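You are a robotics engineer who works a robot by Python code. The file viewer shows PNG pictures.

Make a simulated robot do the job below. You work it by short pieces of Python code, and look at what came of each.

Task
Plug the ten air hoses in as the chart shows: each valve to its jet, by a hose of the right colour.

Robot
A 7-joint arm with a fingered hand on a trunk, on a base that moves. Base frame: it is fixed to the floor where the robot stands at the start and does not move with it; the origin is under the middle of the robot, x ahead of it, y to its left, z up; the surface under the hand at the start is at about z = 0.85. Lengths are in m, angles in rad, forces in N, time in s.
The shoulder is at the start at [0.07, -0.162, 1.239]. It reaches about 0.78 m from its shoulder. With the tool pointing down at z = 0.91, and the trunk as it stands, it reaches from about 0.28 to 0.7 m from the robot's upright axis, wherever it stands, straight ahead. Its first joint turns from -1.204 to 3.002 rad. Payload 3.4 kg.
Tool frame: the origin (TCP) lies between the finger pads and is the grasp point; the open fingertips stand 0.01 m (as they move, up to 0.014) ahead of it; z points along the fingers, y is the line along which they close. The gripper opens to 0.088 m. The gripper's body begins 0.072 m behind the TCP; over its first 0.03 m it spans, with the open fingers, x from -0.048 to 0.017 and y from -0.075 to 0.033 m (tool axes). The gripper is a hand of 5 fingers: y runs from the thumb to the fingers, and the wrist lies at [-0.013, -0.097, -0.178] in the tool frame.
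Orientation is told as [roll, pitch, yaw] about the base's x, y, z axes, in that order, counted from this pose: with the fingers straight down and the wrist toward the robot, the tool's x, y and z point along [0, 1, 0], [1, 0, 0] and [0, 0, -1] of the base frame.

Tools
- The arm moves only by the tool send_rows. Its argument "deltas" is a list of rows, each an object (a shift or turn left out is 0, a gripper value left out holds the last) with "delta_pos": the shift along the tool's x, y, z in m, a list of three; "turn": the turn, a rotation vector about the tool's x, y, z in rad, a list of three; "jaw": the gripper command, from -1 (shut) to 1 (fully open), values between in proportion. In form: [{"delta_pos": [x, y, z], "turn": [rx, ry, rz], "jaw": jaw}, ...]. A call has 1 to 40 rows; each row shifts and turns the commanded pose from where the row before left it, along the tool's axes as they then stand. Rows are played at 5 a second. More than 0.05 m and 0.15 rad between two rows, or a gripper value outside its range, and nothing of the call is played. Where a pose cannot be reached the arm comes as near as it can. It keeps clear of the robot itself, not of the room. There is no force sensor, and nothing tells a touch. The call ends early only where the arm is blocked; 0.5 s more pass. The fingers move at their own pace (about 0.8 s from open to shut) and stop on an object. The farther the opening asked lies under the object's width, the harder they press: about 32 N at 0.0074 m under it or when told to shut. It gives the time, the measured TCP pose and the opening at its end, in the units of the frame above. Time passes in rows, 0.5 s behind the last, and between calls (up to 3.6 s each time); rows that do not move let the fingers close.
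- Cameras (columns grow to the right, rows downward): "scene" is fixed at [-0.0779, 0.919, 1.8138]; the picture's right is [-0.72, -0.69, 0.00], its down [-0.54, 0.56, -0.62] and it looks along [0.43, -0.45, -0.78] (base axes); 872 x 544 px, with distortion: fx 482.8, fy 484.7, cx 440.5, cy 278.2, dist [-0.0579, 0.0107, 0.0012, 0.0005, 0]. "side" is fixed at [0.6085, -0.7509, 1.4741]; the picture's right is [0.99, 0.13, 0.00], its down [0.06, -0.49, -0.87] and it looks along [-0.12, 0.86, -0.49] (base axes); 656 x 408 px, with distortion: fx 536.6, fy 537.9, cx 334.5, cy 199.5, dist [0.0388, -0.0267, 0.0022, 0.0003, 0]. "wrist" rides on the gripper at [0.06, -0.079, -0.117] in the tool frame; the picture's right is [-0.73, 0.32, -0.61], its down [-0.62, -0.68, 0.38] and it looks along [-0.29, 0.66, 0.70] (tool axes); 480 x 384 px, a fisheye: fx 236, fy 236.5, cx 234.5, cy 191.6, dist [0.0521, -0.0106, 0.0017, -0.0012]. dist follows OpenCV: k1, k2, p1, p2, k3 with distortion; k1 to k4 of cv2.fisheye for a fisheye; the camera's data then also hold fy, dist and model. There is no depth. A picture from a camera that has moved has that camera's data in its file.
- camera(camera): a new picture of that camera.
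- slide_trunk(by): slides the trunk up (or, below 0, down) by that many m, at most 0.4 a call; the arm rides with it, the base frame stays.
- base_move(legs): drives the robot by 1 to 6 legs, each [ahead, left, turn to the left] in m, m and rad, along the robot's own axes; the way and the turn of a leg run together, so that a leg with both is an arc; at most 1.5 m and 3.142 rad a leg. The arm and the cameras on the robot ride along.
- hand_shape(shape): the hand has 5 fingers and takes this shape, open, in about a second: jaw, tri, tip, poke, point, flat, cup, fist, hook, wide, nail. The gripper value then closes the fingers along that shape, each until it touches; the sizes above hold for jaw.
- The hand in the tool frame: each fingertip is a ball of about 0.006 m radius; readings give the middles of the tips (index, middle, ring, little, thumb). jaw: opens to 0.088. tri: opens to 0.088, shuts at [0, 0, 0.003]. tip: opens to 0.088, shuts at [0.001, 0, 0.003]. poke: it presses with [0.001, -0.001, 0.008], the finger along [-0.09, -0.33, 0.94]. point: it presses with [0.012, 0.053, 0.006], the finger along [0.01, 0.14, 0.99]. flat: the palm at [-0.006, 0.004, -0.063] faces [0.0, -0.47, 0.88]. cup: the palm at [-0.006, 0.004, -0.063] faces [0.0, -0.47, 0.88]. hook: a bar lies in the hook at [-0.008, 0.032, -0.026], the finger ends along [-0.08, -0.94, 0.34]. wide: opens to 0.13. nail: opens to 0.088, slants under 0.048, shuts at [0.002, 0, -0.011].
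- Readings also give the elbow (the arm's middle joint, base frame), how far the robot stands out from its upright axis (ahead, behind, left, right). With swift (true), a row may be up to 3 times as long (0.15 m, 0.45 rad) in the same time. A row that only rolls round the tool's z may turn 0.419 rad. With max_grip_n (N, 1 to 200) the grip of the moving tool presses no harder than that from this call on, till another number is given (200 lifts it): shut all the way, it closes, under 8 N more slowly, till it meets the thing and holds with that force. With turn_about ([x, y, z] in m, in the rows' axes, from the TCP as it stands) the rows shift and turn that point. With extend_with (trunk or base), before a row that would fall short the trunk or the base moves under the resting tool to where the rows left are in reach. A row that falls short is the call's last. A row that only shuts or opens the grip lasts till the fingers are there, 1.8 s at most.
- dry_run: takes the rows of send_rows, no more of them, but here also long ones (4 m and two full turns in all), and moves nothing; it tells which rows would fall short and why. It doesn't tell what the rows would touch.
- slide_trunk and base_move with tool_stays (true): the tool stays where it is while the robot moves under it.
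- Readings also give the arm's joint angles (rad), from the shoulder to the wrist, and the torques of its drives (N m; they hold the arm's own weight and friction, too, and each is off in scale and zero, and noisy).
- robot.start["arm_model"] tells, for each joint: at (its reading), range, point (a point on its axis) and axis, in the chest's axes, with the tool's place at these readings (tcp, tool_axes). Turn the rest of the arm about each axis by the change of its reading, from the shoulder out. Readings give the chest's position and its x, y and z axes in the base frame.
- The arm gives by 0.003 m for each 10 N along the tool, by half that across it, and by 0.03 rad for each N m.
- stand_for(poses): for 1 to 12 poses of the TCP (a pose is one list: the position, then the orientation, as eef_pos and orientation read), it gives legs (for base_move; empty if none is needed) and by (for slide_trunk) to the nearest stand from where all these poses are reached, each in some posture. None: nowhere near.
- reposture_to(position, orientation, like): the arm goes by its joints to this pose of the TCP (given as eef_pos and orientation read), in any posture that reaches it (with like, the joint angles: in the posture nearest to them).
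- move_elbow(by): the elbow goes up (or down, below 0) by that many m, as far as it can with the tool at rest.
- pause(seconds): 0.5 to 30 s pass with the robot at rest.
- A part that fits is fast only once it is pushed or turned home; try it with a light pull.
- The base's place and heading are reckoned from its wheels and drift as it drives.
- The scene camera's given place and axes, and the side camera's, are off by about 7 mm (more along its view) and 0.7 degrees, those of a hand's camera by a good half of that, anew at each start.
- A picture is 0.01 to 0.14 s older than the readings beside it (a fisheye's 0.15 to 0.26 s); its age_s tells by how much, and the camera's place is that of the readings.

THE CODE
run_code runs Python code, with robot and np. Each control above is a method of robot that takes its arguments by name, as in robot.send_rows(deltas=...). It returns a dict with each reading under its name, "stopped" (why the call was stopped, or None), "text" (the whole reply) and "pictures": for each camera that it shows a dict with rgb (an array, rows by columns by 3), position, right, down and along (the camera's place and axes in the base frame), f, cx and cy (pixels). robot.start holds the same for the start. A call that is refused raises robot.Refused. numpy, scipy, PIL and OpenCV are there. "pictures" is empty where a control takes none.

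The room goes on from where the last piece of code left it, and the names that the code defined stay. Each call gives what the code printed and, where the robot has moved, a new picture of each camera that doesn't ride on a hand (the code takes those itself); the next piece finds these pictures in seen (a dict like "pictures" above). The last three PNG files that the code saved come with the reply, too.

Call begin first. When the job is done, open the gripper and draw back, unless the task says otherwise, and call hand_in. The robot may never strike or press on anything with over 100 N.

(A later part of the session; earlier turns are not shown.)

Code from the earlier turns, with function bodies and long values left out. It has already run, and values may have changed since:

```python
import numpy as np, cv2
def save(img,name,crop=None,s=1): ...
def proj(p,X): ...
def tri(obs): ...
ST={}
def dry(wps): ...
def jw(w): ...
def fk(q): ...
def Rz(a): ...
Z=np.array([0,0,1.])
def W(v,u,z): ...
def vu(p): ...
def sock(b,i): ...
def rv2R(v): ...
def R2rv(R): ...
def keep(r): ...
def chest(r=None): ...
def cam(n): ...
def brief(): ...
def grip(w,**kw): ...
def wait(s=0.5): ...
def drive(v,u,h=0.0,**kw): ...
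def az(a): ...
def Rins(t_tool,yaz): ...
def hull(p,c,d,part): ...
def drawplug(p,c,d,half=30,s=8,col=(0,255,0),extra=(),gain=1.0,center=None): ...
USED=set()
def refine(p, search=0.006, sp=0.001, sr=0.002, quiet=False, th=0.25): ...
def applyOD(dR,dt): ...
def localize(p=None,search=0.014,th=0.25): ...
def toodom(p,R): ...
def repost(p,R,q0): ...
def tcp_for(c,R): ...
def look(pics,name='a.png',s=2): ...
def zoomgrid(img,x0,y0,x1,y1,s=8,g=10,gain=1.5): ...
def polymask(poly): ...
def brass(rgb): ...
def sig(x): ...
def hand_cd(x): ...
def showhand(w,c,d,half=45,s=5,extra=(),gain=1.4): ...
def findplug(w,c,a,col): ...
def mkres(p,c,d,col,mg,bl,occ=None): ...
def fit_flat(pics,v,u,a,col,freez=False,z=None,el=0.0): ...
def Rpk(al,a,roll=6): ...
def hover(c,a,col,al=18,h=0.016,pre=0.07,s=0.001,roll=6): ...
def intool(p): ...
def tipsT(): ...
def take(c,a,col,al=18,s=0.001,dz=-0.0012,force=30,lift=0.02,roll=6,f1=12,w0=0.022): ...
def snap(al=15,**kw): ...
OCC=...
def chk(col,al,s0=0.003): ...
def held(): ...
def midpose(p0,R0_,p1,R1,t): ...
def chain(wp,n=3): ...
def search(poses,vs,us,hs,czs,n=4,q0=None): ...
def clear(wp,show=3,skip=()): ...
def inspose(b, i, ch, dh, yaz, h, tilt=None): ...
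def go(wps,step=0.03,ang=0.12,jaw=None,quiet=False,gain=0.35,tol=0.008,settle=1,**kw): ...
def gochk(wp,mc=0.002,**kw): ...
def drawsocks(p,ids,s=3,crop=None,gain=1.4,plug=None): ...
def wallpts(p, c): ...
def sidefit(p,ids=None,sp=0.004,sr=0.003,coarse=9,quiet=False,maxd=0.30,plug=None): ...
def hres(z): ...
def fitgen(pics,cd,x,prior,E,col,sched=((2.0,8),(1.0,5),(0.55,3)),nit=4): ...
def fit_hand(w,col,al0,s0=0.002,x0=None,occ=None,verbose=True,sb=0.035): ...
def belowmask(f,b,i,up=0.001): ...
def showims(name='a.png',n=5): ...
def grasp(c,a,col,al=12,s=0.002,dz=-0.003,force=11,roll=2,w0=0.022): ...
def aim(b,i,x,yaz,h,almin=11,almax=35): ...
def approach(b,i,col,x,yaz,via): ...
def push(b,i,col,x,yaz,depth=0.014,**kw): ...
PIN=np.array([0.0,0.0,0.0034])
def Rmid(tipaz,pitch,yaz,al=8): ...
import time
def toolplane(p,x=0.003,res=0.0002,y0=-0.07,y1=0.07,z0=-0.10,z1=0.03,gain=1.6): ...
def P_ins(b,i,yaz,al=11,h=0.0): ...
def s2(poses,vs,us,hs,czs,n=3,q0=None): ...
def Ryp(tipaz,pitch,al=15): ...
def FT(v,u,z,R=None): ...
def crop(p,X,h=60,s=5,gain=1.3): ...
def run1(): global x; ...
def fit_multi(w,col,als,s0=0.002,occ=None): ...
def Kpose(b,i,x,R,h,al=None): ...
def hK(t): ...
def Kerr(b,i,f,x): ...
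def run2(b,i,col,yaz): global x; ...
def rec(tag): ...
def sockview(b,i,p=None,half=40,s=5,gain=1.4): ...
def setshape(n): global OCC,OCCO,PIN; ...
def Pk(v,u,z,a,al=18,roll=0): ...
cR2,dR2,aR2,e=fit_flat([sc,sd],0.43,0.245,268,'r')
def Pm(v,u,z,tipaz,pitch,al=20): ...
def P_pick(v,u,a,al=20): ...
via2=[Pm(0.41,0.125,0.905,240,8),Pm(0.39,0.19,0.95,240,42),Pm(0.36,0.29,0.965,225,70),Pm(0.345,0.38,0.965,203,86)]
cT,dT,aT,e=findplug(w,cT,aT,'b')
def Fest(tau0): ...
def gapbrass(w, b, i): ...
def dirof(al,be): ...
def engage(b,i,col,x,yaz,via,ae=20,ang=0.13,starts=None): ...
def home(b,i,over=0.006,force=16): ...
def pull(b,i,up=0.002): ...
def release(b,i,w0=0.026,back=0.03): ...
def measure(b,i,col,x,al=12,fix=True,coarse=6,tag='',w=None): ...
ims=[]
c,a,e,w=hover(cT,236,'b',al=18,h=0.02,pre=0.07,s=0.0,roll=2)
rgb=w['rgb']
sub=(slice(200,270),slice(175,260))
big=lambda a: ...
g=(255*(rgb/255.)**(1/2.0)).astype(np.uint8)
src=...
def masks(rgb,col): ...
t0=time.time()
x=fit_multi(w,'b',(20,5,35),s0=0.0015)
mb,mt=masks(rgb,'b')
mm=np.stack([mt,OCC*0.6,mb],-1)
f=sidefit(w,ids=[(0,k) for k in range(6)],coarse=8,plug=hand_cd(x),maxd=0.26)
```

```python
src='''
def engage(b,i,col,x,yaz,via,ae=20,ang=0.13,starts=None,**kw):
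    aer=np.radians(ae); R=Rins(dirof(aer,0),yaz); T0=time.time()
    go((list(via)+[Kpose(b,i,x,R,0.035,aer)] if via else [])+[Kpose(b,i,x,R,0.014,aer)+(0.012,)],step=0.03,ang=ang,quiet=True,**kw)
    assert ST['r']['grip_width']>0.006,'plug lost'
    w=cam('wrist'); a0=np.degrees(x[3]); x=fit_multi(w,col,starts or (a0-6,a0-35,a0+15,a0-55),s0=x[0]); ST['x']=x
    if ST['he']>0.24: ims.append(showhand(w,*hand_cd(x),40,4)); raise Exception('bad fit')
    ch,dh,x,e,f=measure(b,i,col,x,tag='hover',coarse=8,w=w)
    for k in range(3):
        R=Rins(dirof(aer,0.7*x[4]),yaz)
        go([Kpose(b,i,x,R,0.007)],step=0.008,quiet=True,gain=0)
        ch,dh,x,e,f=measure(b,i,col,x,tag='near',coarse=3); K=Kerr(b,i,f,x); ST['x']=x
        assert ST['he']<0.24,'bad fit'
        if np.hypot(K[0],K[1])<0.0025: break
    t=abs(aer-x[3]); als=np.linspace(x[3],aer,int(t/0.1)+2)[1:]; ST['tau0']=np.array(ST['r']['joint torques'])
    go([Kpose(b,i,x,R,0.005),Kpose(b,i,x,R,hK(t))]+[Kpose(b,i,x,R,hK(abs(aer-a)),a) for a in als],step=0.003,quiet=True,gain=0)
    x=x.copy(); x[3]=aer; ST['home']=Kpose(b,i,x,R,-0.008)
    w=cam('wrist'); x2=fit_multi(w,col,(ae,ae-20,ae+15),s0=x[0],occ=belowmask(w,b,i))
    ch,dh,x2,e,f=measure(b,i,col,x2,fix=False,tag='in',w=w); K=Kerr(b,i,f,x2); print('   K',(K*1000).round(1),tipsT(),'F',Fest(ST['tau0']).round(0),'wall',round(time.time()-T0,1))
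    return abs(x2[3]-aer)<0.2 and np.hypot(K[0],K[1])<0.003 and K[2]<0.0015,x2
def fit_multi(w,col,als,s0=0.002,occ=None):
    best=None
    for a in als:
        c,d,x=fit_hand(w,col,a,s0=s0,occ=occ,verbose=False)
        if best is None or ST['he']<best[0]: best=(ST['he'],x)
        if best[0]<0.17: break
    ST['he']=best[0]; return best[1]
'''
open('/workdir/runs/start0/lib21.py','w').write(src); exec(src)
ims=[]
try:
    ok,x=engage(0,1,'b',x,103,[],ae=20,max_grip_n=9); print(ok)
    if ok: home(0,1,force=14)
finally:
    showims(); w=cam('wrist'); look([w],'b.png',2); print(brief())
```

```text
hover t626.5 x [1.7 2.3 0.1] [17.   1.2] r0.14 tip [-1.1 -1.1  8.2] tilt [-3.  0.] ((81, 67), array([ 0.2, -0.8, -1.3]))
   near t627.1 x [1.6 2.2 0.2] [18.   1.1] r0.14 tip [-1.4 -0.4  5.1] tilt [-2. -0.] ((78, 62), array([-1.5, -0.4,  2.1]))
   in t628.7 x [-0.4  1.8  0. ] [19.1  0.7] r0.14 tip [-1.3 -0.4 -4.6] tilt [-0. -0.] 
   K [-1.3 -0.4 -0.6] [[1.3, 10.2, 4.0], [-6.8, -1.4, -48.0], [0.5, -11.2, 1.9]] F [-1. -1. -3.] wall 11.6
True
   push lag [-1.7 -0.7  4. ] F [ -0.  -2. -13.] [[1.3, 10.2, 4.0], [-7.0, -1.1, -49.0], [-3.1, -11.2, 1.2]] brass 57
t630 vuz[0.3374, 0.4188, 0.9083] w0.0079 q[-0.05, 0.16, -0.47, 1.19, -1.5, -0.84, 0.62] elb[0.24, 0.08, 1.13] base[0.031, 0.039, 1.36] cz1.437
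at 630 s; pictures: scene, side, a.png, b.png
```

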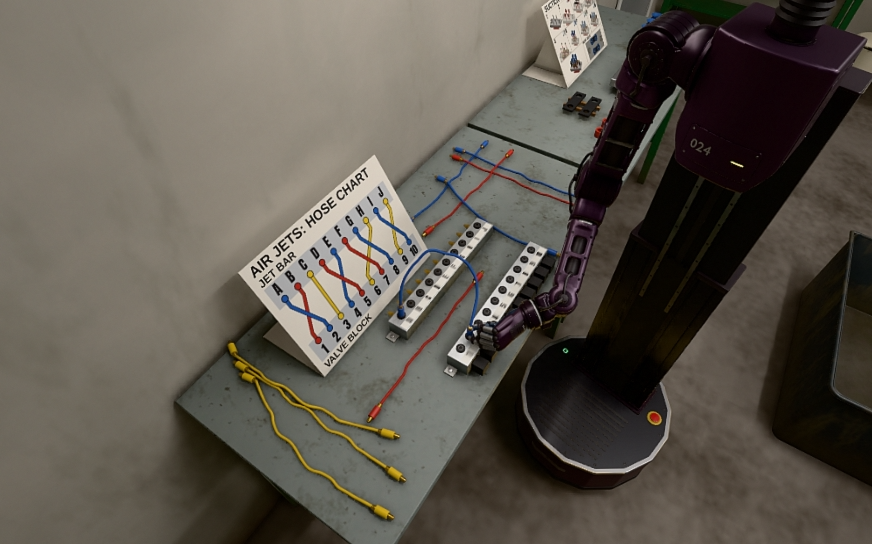

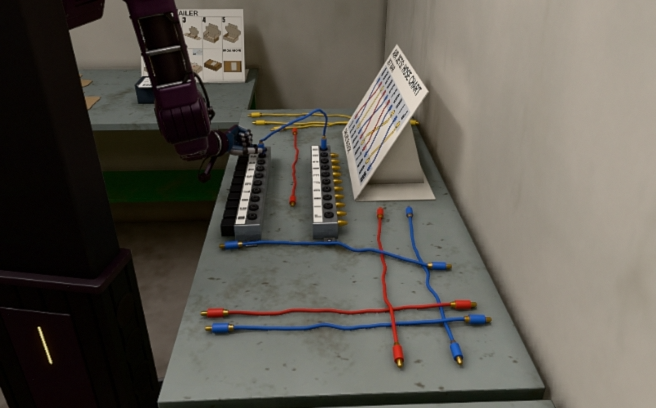

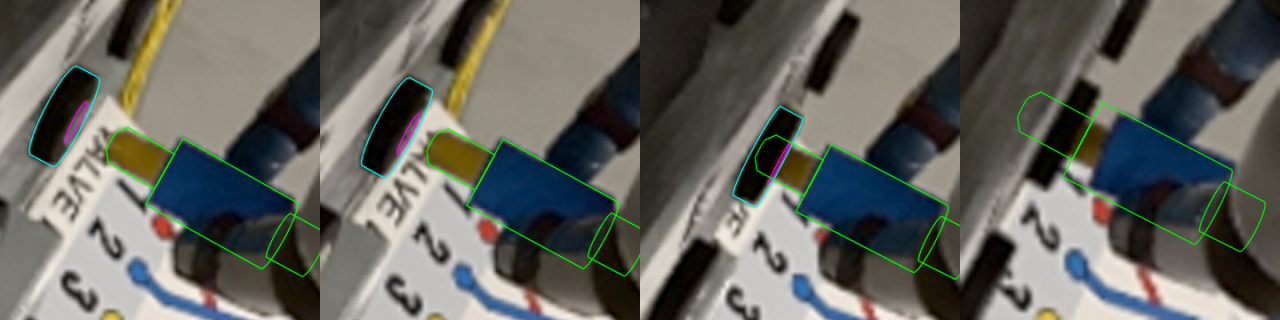

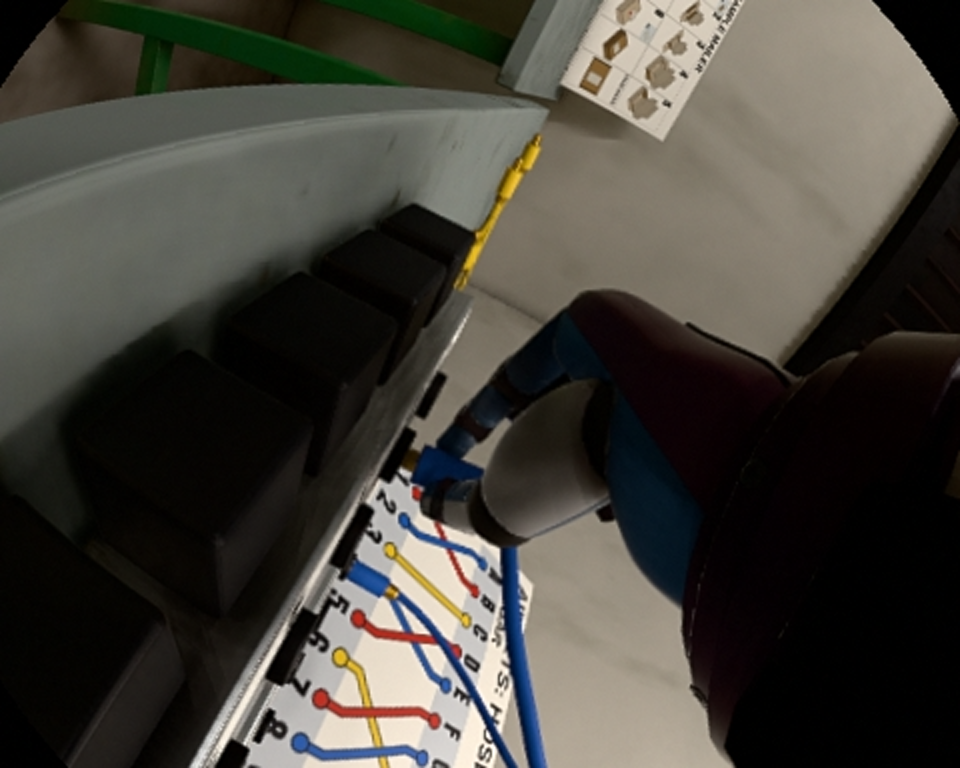

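```python
ims=[]
def more(b,i,n=3,force=18,d=0.0015):
    for k in range(n):
        go([(ST['p']-d*Z,ST['R'])],step=0.003,quiet=True,gain=0,max_grip_n=force); w=cam('wrist'); g=gapbrass(w,b,i); F=Fest(ST['tau0'])
        print('   more lag',(vu(ST['mp']-ST['p'])*1000).round(1),'F',F.round(0),tipsT(),'brass',round(g)); ims.append(sockview(b,i,w))
        if g<10 or F[2]<-24: break
    return g
g=more(0,1,2); showims()
```

```text
more lag [-1.1  2.2  4.1] F [  1.  -1. -14.] [[0.6, 9.5, 3.2], [-7.0, -1.1, -49.0], [-3.1, -11.2, 1.2]] brass 49
   more lag [-1.8  0.4  2.5] F [ -1.  -2. -10.] [[0.6, 9.5, 3.2], [-7.0, -1.1, -49.0], [-1.0, -10.4, 2.1]] brass 26
at 631 s; pictures: scene, side, a.png
```

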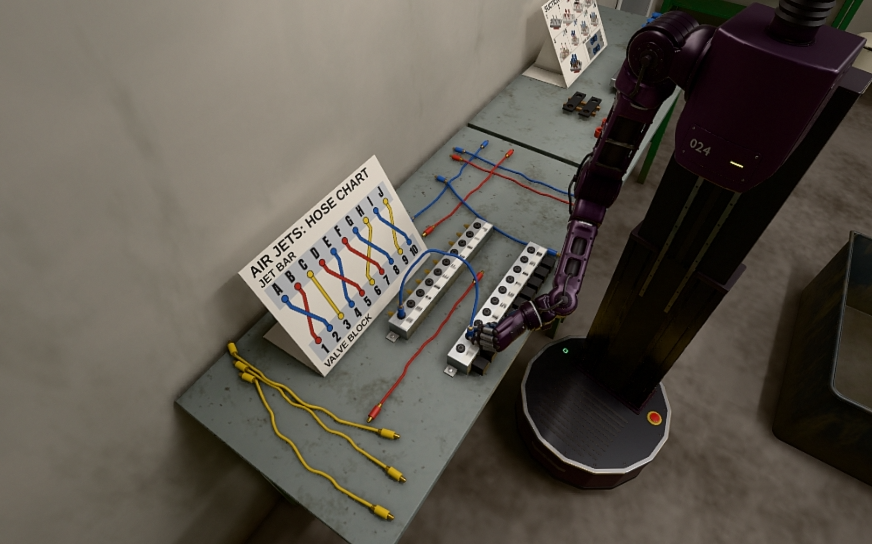

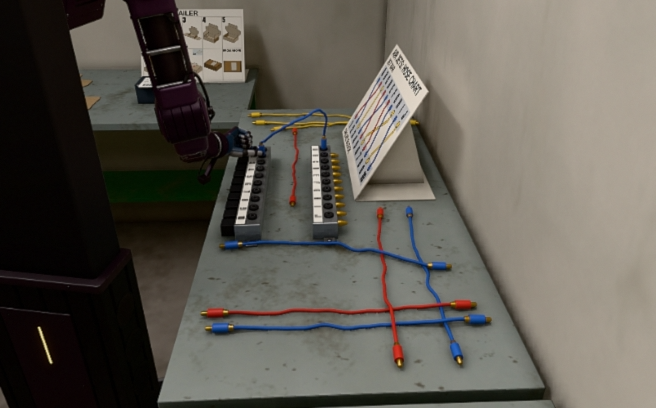

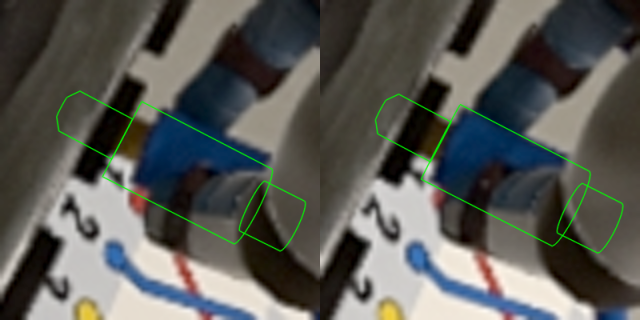

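```python
g=more(0,1,2); print(brief()); showims()
```

```text
more lag [-5.8 -0.6  3.1] F [ 4.  0. -7.] [[1.2, 6.0, 1.9], [-7.0, -1.1, -49.0], [3.0, -8.4, 2.2]] brass 1
t632 vuz[0.3332, 0.4189, 0.9029] w0.0078 q[-0.04, 0.15, -0.48, 1.16, -1.51, -0.84, 0.64] elb[0.24, 0.08, 1.13] base[0.031, 0.039, 1.36] cz1.436
at 632 s; pictures: scene, side, a.png
```

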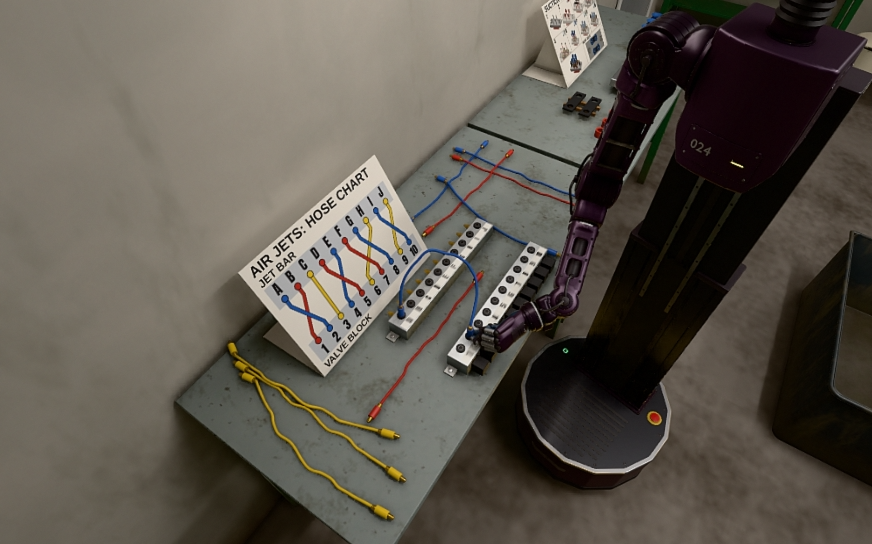

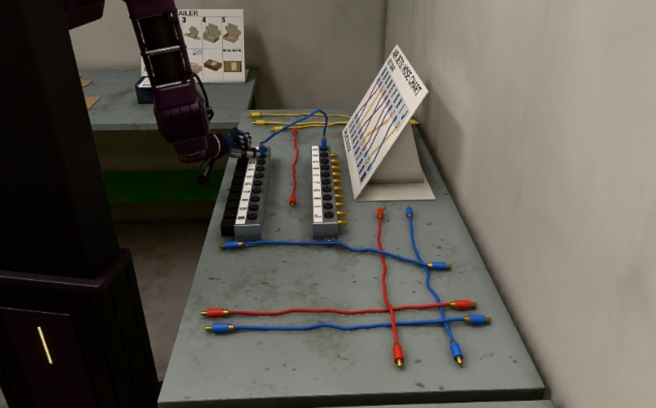

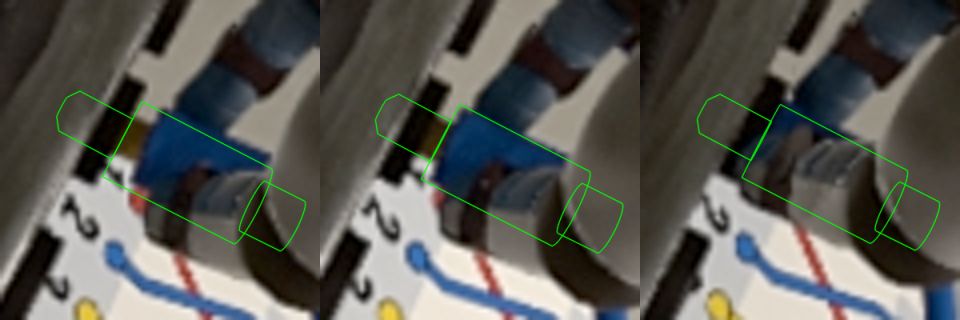

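```python
ims=[]
R=ST['R']; grip(0.026,max_grip_n=14)
def seatpose(b,i,R,dz=0.0,fwd=0.0):
    zh=R[:,2]*[1,1,0]; zh/=np.linalg.norm(zh); return (tcp_for(sock(b,i)+(0.013+dz)*Z+fwd*zh,R),R)
go([seatpose(0,1,R,0.004,-0.012)],step=0.006,quiet=True); wait(0.5); w=cam('wrist')
USED.add((0,1))
f=sidefit(w,ids=[(0,k) for k in range(6) if k!=1],coarse=5,maxd=0.26); ims.append(sockview(0,1,f,30,8,2.0)); print(gapbrass(f,0,1))
showims(); look([w],'b.png',2)
```

```text
sidefit n 54 good 51 shift [ 0.1  0.4 -1.1] rot [ 0.9 -0.2  1.7] sd [0.4 0.3 0.2] bias 0.02
0.09054053574800491
at 635 s; pictures: scene, side, a.png, b.png
```

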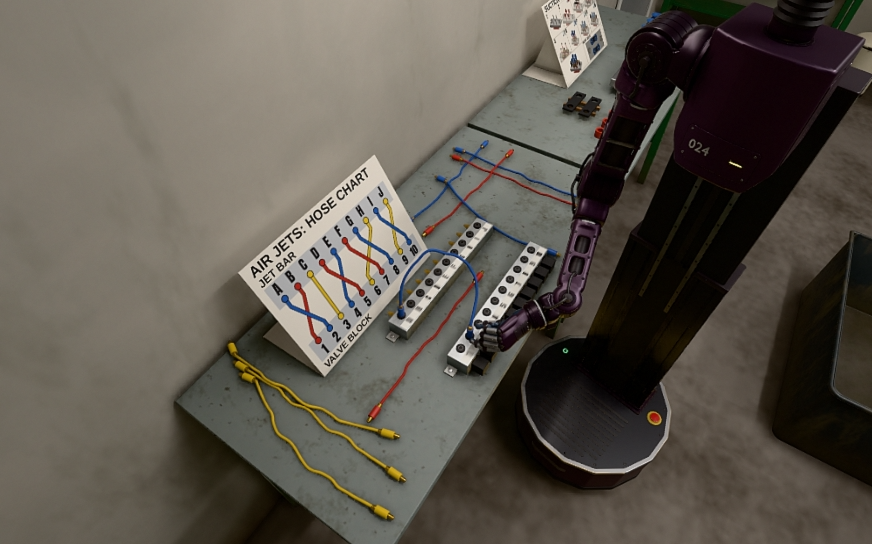

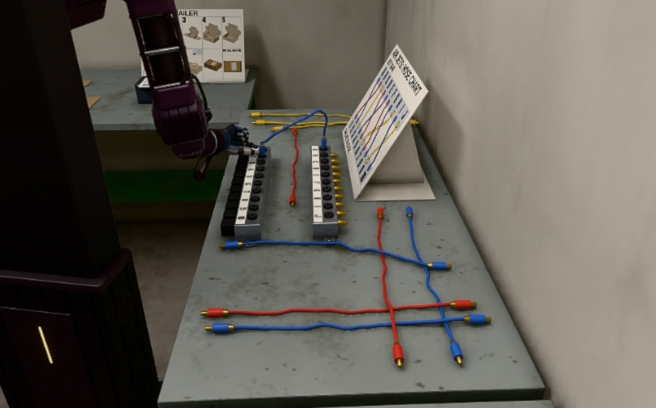

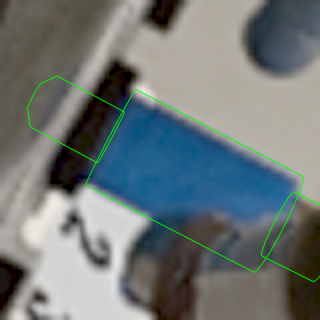

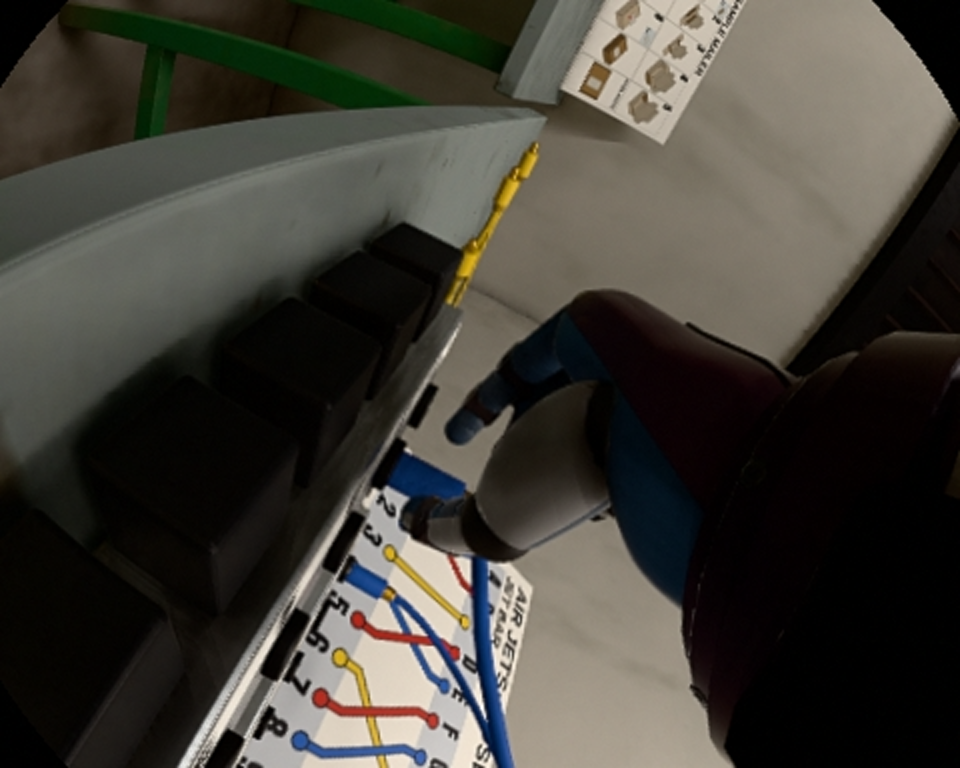

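```python
src='''
def regrip(b,i,R,dz=0.004,fwd=0.0015,force=15):
    go([seatpose(b,i,R,dz,fwd)],step=0.006,quiet=True,jaw=jw(0.024))
    keep(robot.send_rows(deltas=[{'jaw':-1},{'jaw':-1}],max_grip_n=8)); keep(robot.send_rows(deltas=[{}],max_grip_n=force))
    ST['tau0']=np.array(ST['r']['joint torques']); ST['neutral']=ST['p'].copy()
def test(b,i,down=0.006,up=0.003):
    p=ST['neutral']; out=[]
    for nm,d in (('press',-down),('pull',up)):
        if d==0: continue
        go([(p+d*Z,ST['R'])],step=0.003,quiet=True,gain=0); w=cam('wrist'); g=gapbrass(w,b,i); out.append(g)
        print('  ',nm,'lag',(vu(ST['mp']-ST['p'])*1000).round(1),'F',Fest(ST['tau0']).round(0),tipsT(),'brass',round(g)); ims.append(sockview(b,i,w,30,8,2.0))
    go([(p,ST['R'])],step=0.003,quiet=True,gain=0,settle=0); return out
def release(b,i,w0=0.026,back=0.03):
    grip(w0)
    zh=ST['R'][:,2]*[1,1,0]; zh/=np.linalg.norm(zh)
    go([(ST['p']-0.012*zh+0.001*Z,ST['R']),(ST['p']-back*zh+0.002*Z,ST['R'])],step=0.008,quiet=True); w=cam('wrist'); ims.append(sockview(b,i,w,30,8,2.0)); USED.add((b,i)); print('   released; brass',round(gapbrass(w,b,i))); return w
'''
open('/workdir/runs/start0/lib22.py','w').write(src); exec(src)
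ims=[]
regrip(0,1,R); test(0,1); w=release(0,1); showims()
gochk([(ST['p']+W(-0.05,0,0.04),R),(ST['p']+W(-0.07,0.0,0.16),R)]); wait(0.5); w=cam('wrist'); sc=cam('scene'); sd=cam('side')
look([w],'b.png',2); save(np.hstack([crop(sc,W(0.43,0.38,0.93),80,5),crop(sd,W(0.43,0.38,0.93),80,5)]),'c.png')
```

```text
press lag [0.3 0.  1. ] F [-0.  1. -9.] [[1.1, 10.4, 3.7], [-7.8, -1.6, -48.7], [-1.8, -11.1, 2.6]] brass 0
   pull lag [ 0.9  0.2 -2.6] F [1. 3. 8.] [[1.2, 8.8, 4.2], [-7.8, -1.6, -48.7], [1.9, -12.3, 2.0]] brass 0
   released; brass 0
t646 vuz[0.2436, 0.413, 1.0744] w0.0271 q[-0.15, 0.12, -0.64, 1.96, -1.16, -1.21, -0.13] elb[0.22, 0.05, 1.13] base[0.031, 0.039, 1.36] cz1.435  err [ 0.5 -0.9  0.8] 0.005
at 646 s; pictures: scene, side, a.png, b.png, c.png
```

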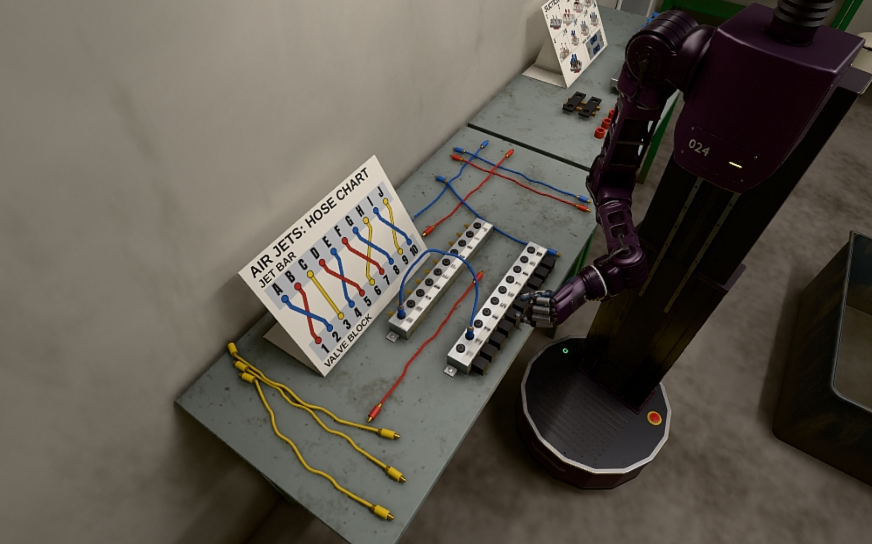

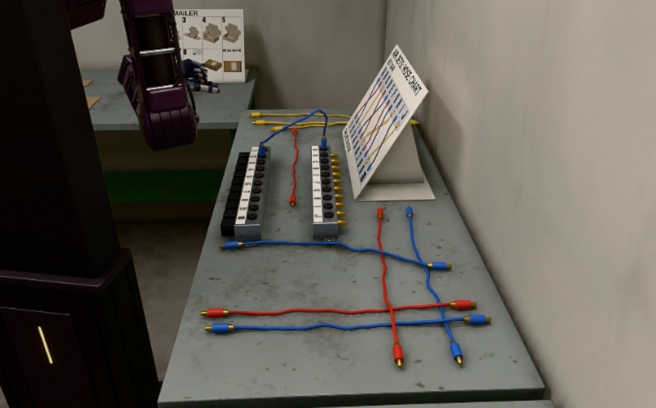

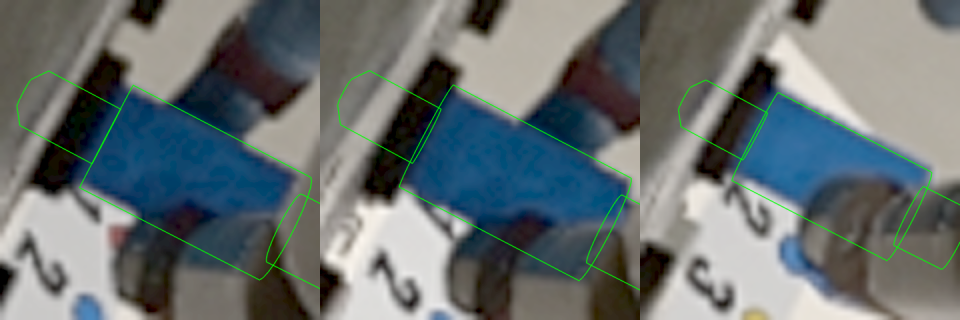

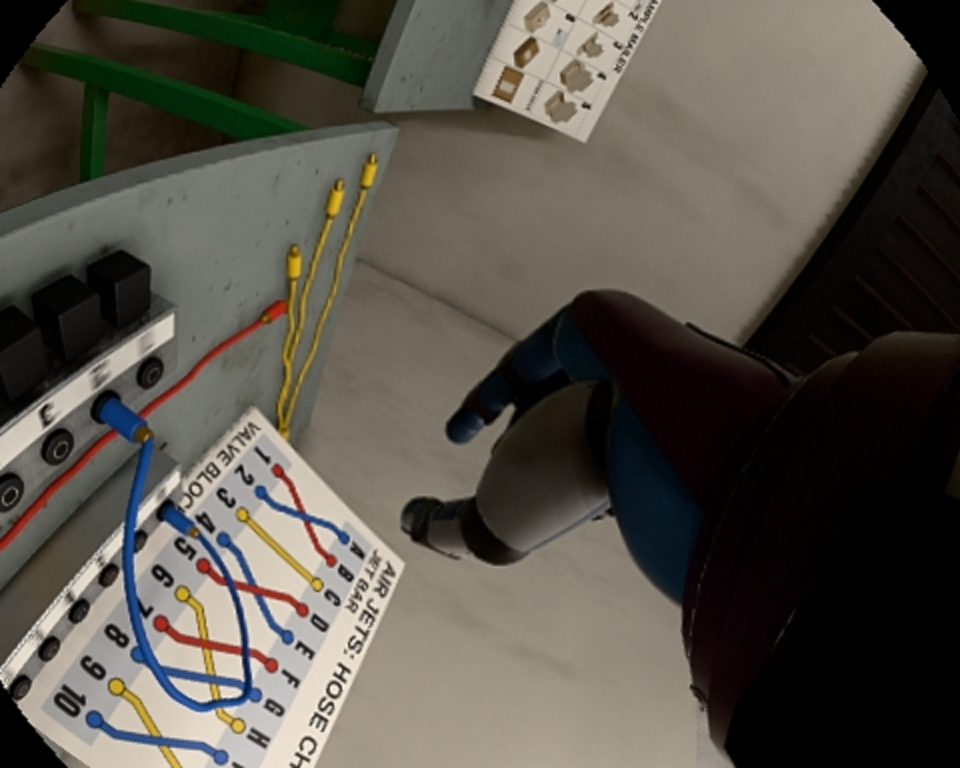

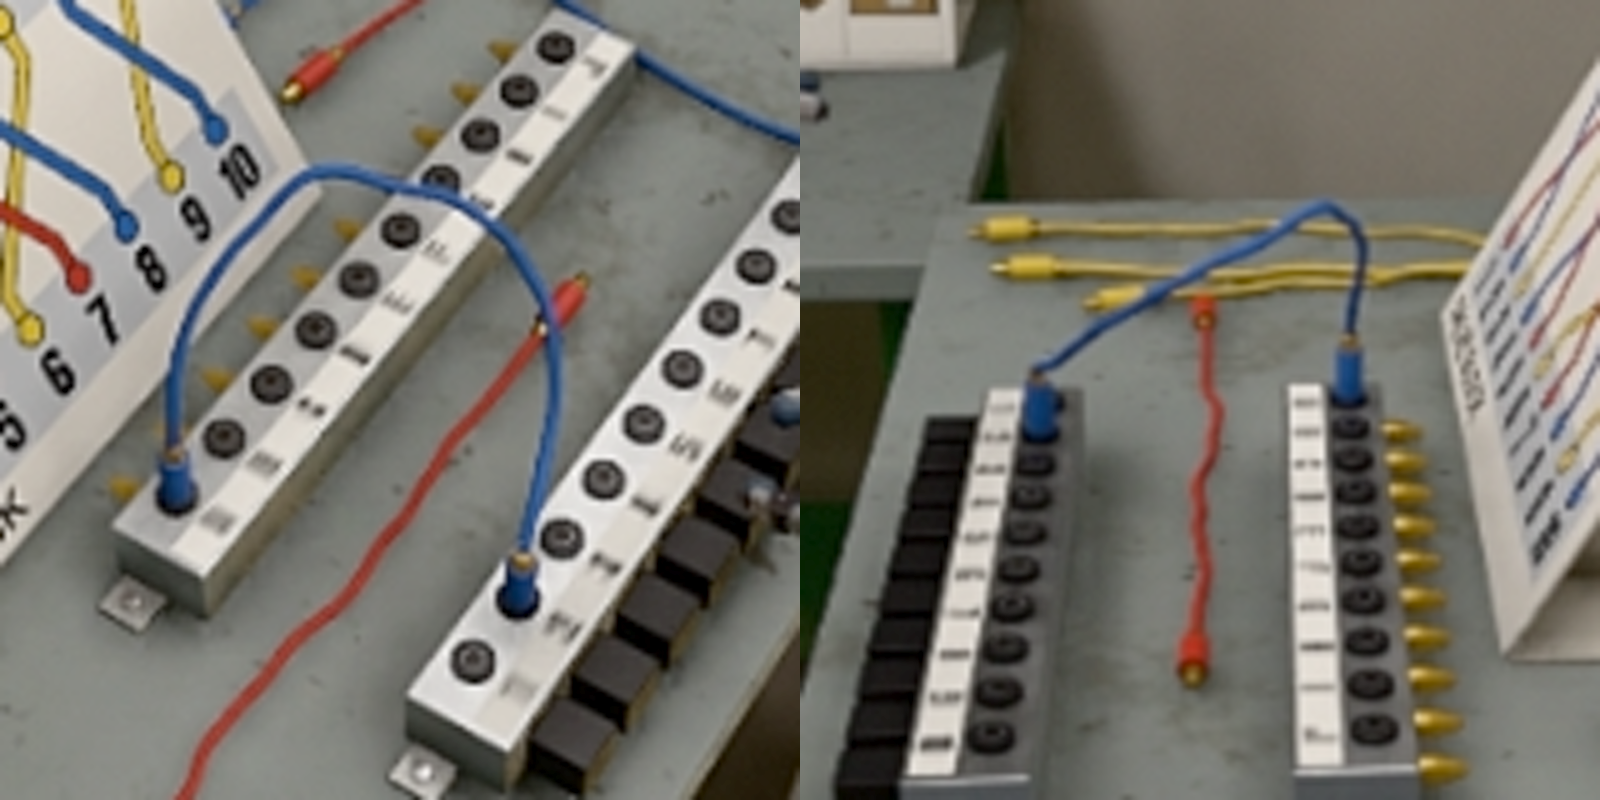

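```python
def uncrop(p,X,h,s,xy):
    u0=np.round(proj(p,X)); return (np.array(xy)+0.5)/s-0.5-h+u0
X0=W(0.43,0.38,0.93)
r_=tri([(sc,uncrop(sc,X0,80,5,(320,172))),(sd,uncrop(sd,X0,80,5,(525,205)))]); print(r_); 
print(vu(r_[0] if isinstance(r_,tuple) else r_))
via3=[Pm(0.425,0.25,0.90,265,10),Pm(0.44,0.30,0.945,245,45),Pm(0.48,0.38,0.955,215,80)]
pth=[P_pick(0.425,0.2435,269)]+via3+[P_ins(1,1,120,20)]
clear(pth,5)
o=s2(pth,[-0.08,0.0,0.04],[-0.05,0.05,0.15,0.25,0.35],[0.9,1.2,1.5,1.8],[1.25,1.35,1.44],n=8)
```

```text
(array([0.4191, 0.4403, 1.0361]), [array([-1.3, -0.9]), array([-1.3,  0.6])])
[0.4893 0.3607 1.0361]
clear [('table', 9, 'mdip', '0/24'), ('jet', 10, 'thmcp', '0/24'), ('jsock', 12, 'idip', '24/24'), ('plug1_0', 14, 'mdip', '24/24'), ('valve', 22, 'mpip', '0/24')]
   0.21 [ 0.04 -0.05  1.8   1.25] [0.5, 1.5, -1.4, 1.3, 2.5, -1.2, -2.0] [0.9, 1.5, -2.0, 1.8, 2.5, 1.1, -1.9] elb [0.47, 0.15, 1.22]
   0.19 [0.04 0.25 1.2  1.44] [0.0, 0.9, -0.9, 1.1, -1.4, 1.2, 1.0] [-0.5, 0.4, 0.1, 1.2, -0.2, 0.5, -0.8] elb [0.28, 0.12, 1.17]
   0.19 [0.   0.35 1.2  1.44] [-0.1, 1.0, -0.8, 0.8, -1.3, 1.2, 0.6] [-0.6, 0.6, -0.1, 1.0, 0.4, 0.8, -1.0] elb [0.3, 0.19, 1.21]
   0.17 [0.   0.15 1.8  1.44] [-0.1, 0.9, -1.4, 0.4, -0.2, 1.2, 0.4] [-0.6, 0.8, -0.6, 1.0, 1.6, 1.1, -1.4] elb [0.37, 0.21, 1.24]
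   0.17 [0.04 0.25 1.2  1.35] [-0.2, 1.2, -0.7, 1.5, -1.4, 1.2, 1.2] [0.2, 1.2, -1.6, 1.7, 1.8, 1.2, -1.9] elb [0.48, 0.18, 1.22]
   0.17 [0.04 0.15 1.5  1.35] [-0.4, 1.2, -0.5, 1.4, -1.2, 1.1, 1.2] [-0.0, 1.2, -1.3, 1.7, 2.0, 1.2, -1.9] elb [0.49, 0.19, 1.23]
   0.17 [0.04 0.05 1.5  1.25] [0.2, 1.4, -1.0, 1.6, 2.1, -1.2, -1.7] [0.8, 1.4, -1.9, 2.0, 2.3, 1.1, -2.1] elb [0.51, 0.14, 1.2]
   0.17 [0.   0.15 1.5  1.35] [-0.3, 1.2, -0.5, 1.2, -1.1, 1.2, 1.1] [-0.1, 1.3, -1.3, 1.6, 1.9, 1.2, -1.7] elb [0.45, 0.19, 1.23]
at 646 s; pictures: none, as the robot has not moved
```

```python
gochk([(W(0.25,0.36,1.16),ST['R'])],quiet=True)
p,R=Pk(0.40,0.20,1.12,200,10,-20)
repost(p,R,[0.0,1.4,-0.9,1.6,-0.4,0.3,1.2]); grip(0.012,max_grip_n=8)
drive(0.035,0.25,1.2,tool_stays=True)
wp=[Pk(0.45,0.26,1.02,200,10,-25),Pk(0.45,0.31,1.0,200,10,-25),Pk(0.445,0.42,1.02,200,10,-25)+(0.015,),Pk(0.44,0.52,1.0,200,10,-25)+(0.015,)]
gochk(wp); s1=cam('scene'); s2_=cam('side')
gochk([Pk(0.44,0.42,1.02,200,10,-25),Pk(0.43,0.28,1.02,215,10,-15)],step=0.02); wait(1); sc=cam('scene'); sd=cam('side')
save(np.vstack([np.hstack([crop(a,W(0.43,0.44,0.96),80,4),crop(b,W(0.43,0.44,0.96),80,4)]) for a,b in ((s1,s2_),(sc,sd))]),'a.png')
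```

```text
like [-0.48  2.17 -0.65  2.26 -0.57  0.03  2.19] 0.26
repost t652 vuz[0.4005, 0.201, 1.1226] w0.0271 q[-0.49, 2.18, -0.65, 2.27, -0.36, 0.01, 1.97] elb[0.48, 0.12, 1.57] base[0.031, 0.039, 1.36] cz1.437 
drive t658 vuz[0.4002, 0.203, 1.1215] w0.0104 q[0.22, 2.13, -1.6, 2.35, -0.6, 0.11, 1.56] elb[0.45, 0.13, 1.57] base[0.035, 0.25, 1.206] cz1.437 
t664 vuz[0.4397, 0.5219, 1.002] w0.0107 q[0.37, 0.9, -0.62, 1.55, -1.98, 1.28, 2.83] elb[0.46, 0.27, 1.25] base[0.035, 0.25, 1.206] cz1.438  err [-0.2  0.1 -0.4] 0.002
t667 vuz[0.4319, 0.2809, 1.0232] w0.0109 q[-0.26, 1.74, -0.96, 2.0, -0.92, 0.22, 1.79] elb[0.51, 0.17, 1.46] base[0.035, 0.25, 1.206] cz1.438  err [ 2.3 -0.5  0.5] 0.007
at 668 s; pictures: scene, side, a.png
```

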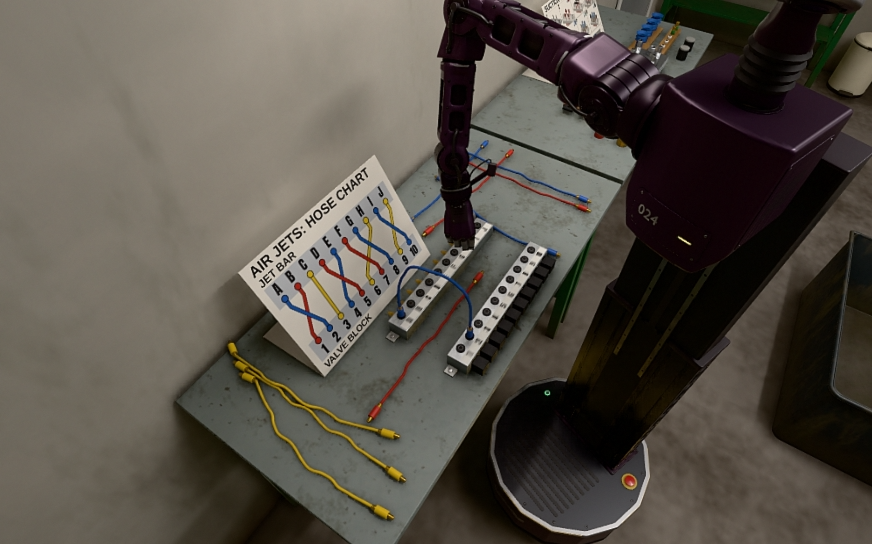

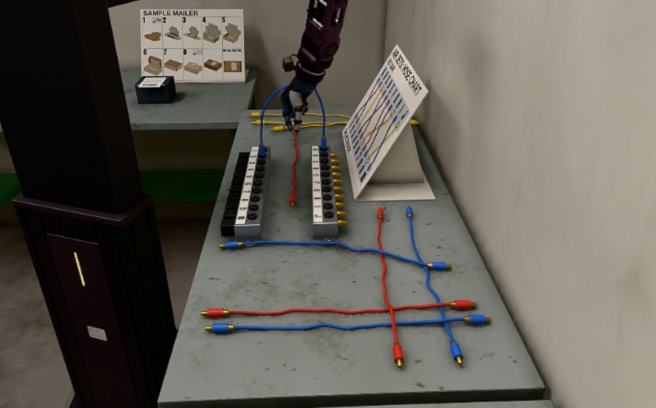

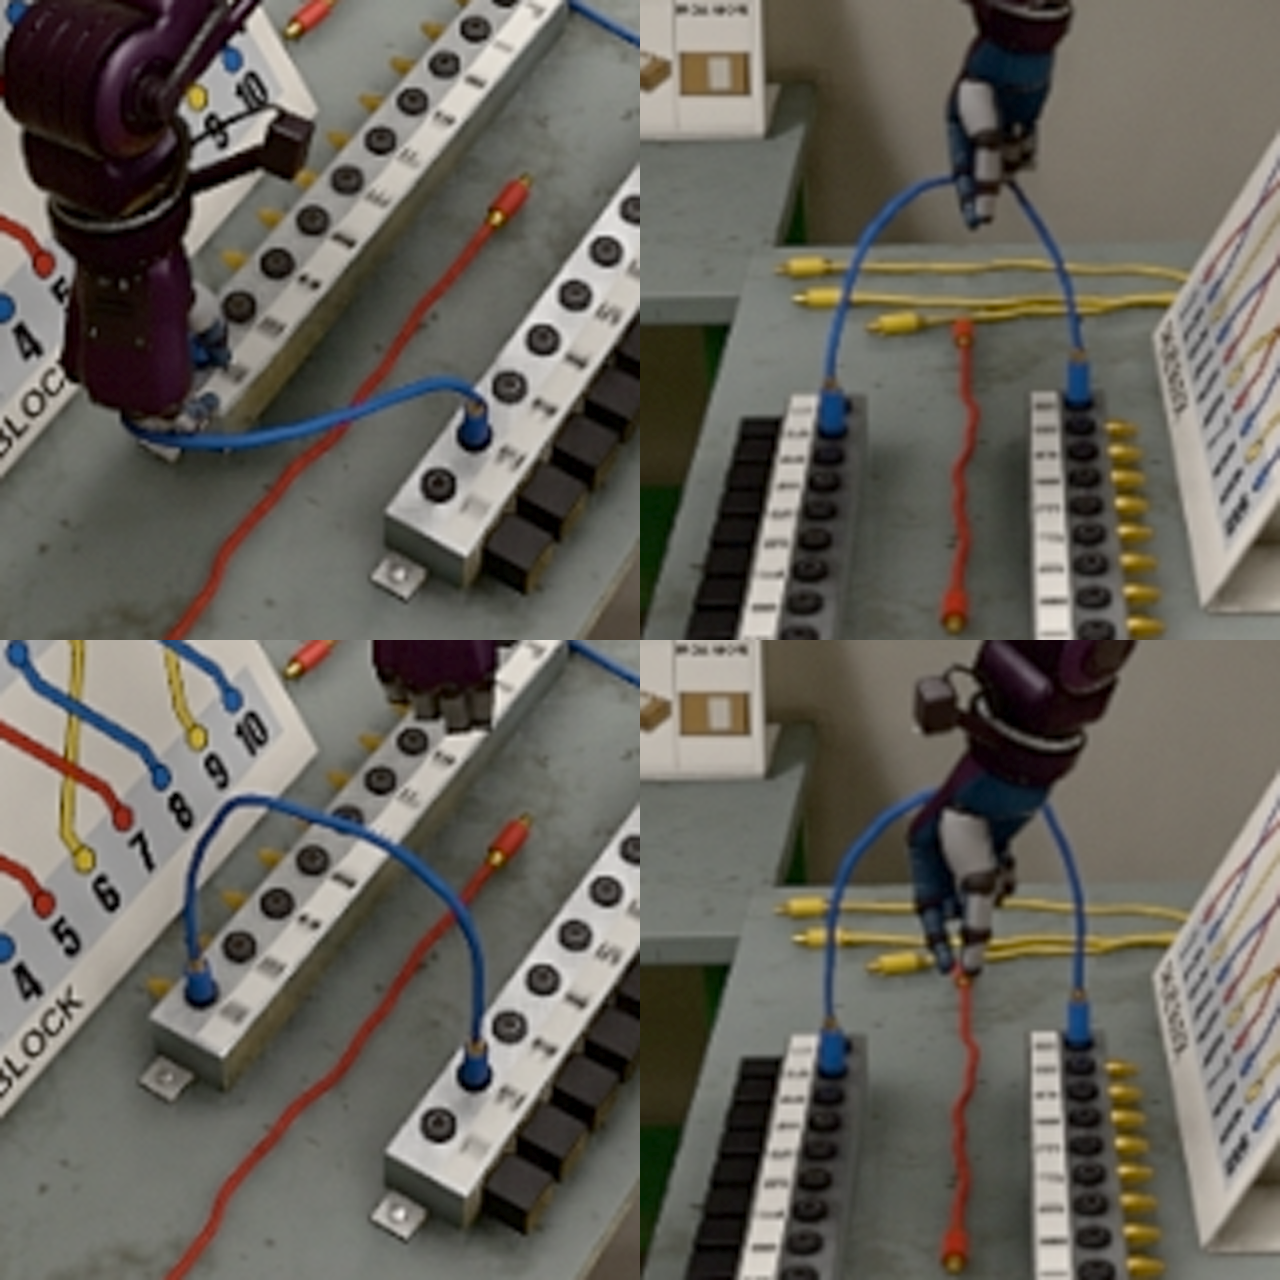

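```python
src='''
def seat(b,i,R=None,force=15,over=0.0065):
    # plug is in the mouth and held: push to the catch, regrip high, push home, pull lightly, let go
    p,R=ST['home']; go([(p+0.003*Z,R)],step=0.003,quiet=True,gain=0); w=cam('wrist'); ims.append(sockview(b,i,w,30,8,2.0))
    print('   catch F',Fest(ST['tau0']).round(0),'brass',round(gapbrass(w,b,i)))
    go([(p+0.005*Z,R)],quiet=True,gain=0,settle=0); grip(0.024)
    return finish(b,i,R,force,over)
def finish(b,i,R,force=15,over=0.0065,gap=0.004):
    regrip(b,i,R,dz=0.005+gap,force=force); p0=ST['neutral']
    go([(p0-(gap+over)*Z,R)],step=0.003,quiet=True,gain=0); w=cam('wrist'); g=gapbrass(w,b,i); ims.append(sockview(b,i,w,30,8,2.0))
    print('   push lag',(vu(ST['mp']-ST['p'])*1000).round(1),'F',Fest(ST['tau0']).round(0),tipsT(),'brass',round(g))
    if g>=8: g=more(b,i,3,force+3)
    if g>=8: return False
    g=more(b,i,1,force,0.001)
    ST['neutral']=ST['p']+0.0055*Z
    out=test(b,i,down=0,up=0.0025); release(b,i); return out[-1]<8
'''
open('/workdir/runs/start0/lib23.py','w').write(src); exec(src)
ims=[]
p,R=Pk(0.425,0.245,0.97,262,15,-6)
repost(p,R,[0.0,1.1,-0.9,1.3,-1.3,1.1,1.0]); grip(0.024); wait(0.5)
w=cam('wrist'); w=localize(w); c,d,a,e=findplug(w,cR2,269,'r'); print(vu(c),a,e); ims.append(drawplug(w,c,az(a),40,4,gain=1.4))
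pth=[Pk(*vu(c),a-4,15,-6)]+via3+[P_ins(1,1,120,20)]
print(dry(pth)[:300]); clear(pth); cR2=c; aR2=a; look([w],'b.png',2); showims()
```

```text
like [ 0.02  1.46 -1.1   1.71 -1.2   0.84  1.26] 0.57
repost t669 vuz[0.4237, 0.2456, 0.9717] w0.0109 q[0.0, 1.45, -1.08, 1.72, -1.22, 0.84, 1.27] elb[0.5, 0.17, 1.38] base[0.035, 0.25, 1.206] cz1.440 
localize n 13 good 13 shift [-0.3  2.3  0.2] yaw 0.0027 tilt [ 0.0007 -0.001 ] res 0.09
[0.4248 0.2431 0.8578] 268.83049869460376 0.07398965555451678
every row is in reach
fingertips at the last pose, as now bent (base frame): [[0.416, 0.509, 0.911], [0.4, 0.469, 0.933], [0.4, 0.465, 0.948], [0.4, 0.463, 0.958], [0.439, 0.481, 0.911]]
clear [('table', 7, 'mdip', '0/24'), ('jet', 11, 'idip', '24/24'), ('jsock', 12, 'idip', '24/24')]
at 671 s; pictures: scene, side, b.png, a.png
```

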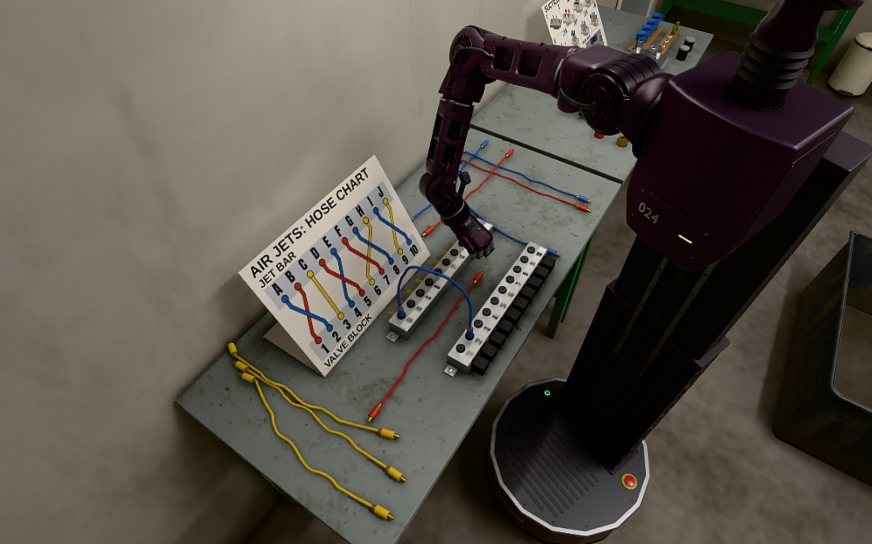

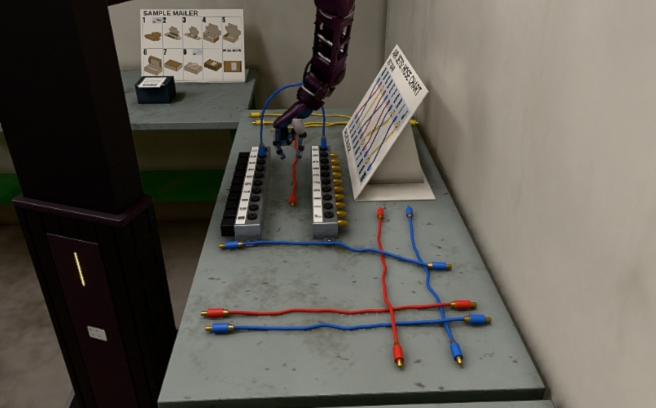

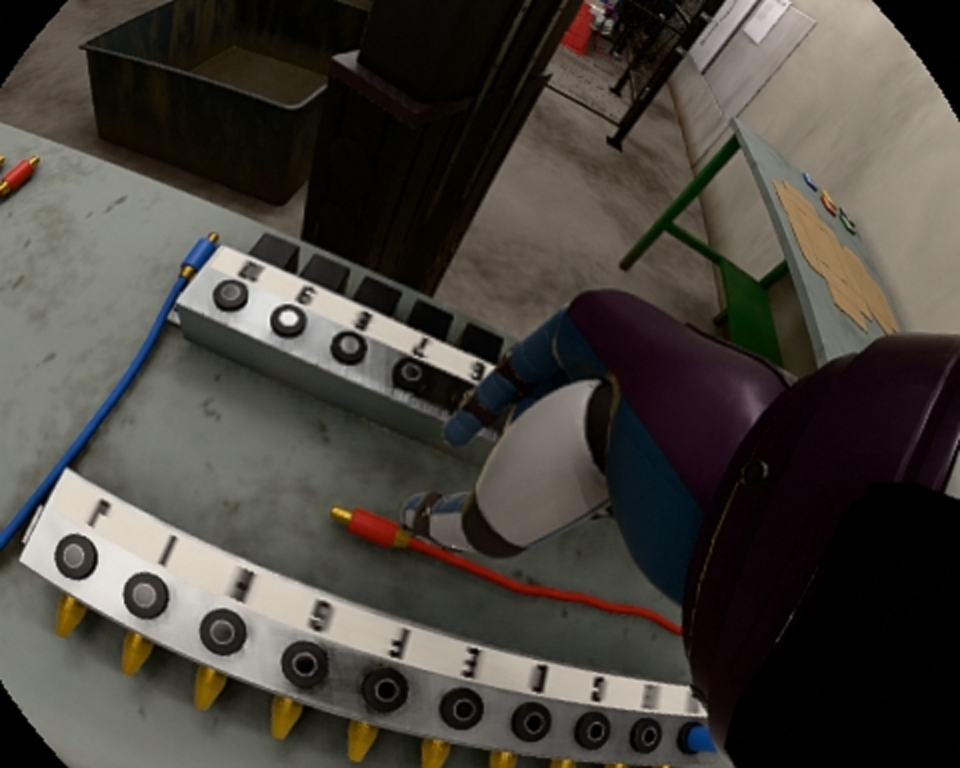

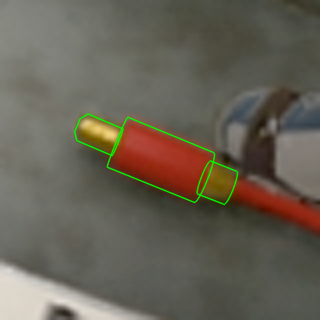

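```python
ims=[]
c,a,e,w=hover(cR2,aR2-3,'r',al=18,h=0.02,pre=0,s=0.003,roll=-5); ims.append(drawplug(w,c,az(a),40,4,gain=1.4))
assert e<0.17 and np.linalg.norm(c-cR2)<0.005
try:
    ok,x=grasp(c,a-2,'r',al=18,s=0.003,dz=-0.001,force=10,roll=-5,w0=0.023); print(ok)
    assert ST['r']['grip_width']>0.008 and ST['he']<0.25
    ok,x=engage(1,1,'r',x,120,via3,ae=20); print(ok)
    if ok: print(seat(1,1))
finally:
    showims(); w=cam('wrist'); look([w],'b.png',2); print(brief())
```

```text
t672 vuz[0.4239, 0.2462, 0.8816] w0.0217 q[0.07, 1.13, -1.1, 1.3, -1.3, 0.97, 1.13] elb[0.47, 0.19, 1.29] base[0.035, 0.252, 1.209] cz1.440  err [-0.3 -0.9  1. ] 0.005
plug [0.4265 0.2415 0.8578] 269.8 res 0.084 moved [ 1.7 -1.6 -0. ]
hand s,n,y [-0.3 -2.7  0.2] al,be [22.   0.2] res 0.07 w 0.0112
   t677.3 [[0.1, 11.9, 2.2], [-8.3, -1.3, -47.9], [0.4, -11.0, 3.1]]
True
   hover t682.2 x [-0.4 -1.1  0.2] [19.4  0.6] r0.10 tip [2.5 0.8 9.8] tilt [-1.  0.] ((70, 58), array([ 1.6,  0.3, -0.9]))
   near t685.4 x [-0.1 -0.9  0.1] [24.1 -0.5] r0.09 tip [ 2.1 -0.2  3.4] tilt [4. 1.] ((75, 59), array([-0.7,  0.7, -0.9]))
   in t687.3 x [-3.9 -0.7  0.1] [25. -0.] r0.10 tip [ 0.   1.8 -1.6] tilt [5. 2.] 
   K [-0.3  1.6  2.4] [[1.1, 11.5, 3.9], [-8.2, -1.6, -49.6], [-1.3, -10.0, 2.2]] F [ 0. -1. -4.] wall 29.4
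False
t687 vuz[0.5012, 0.4212, 0.9158] w0.0087 q[-0.49, 0.38, 0.13, 1.3, -0.08, 0.47, -0.89] elb[0.28, 0.12, 1.17] base[0.036, 0.252, 1.209] cz1.437
at 688 s; pictures: scene, side, a.png, b.png
```

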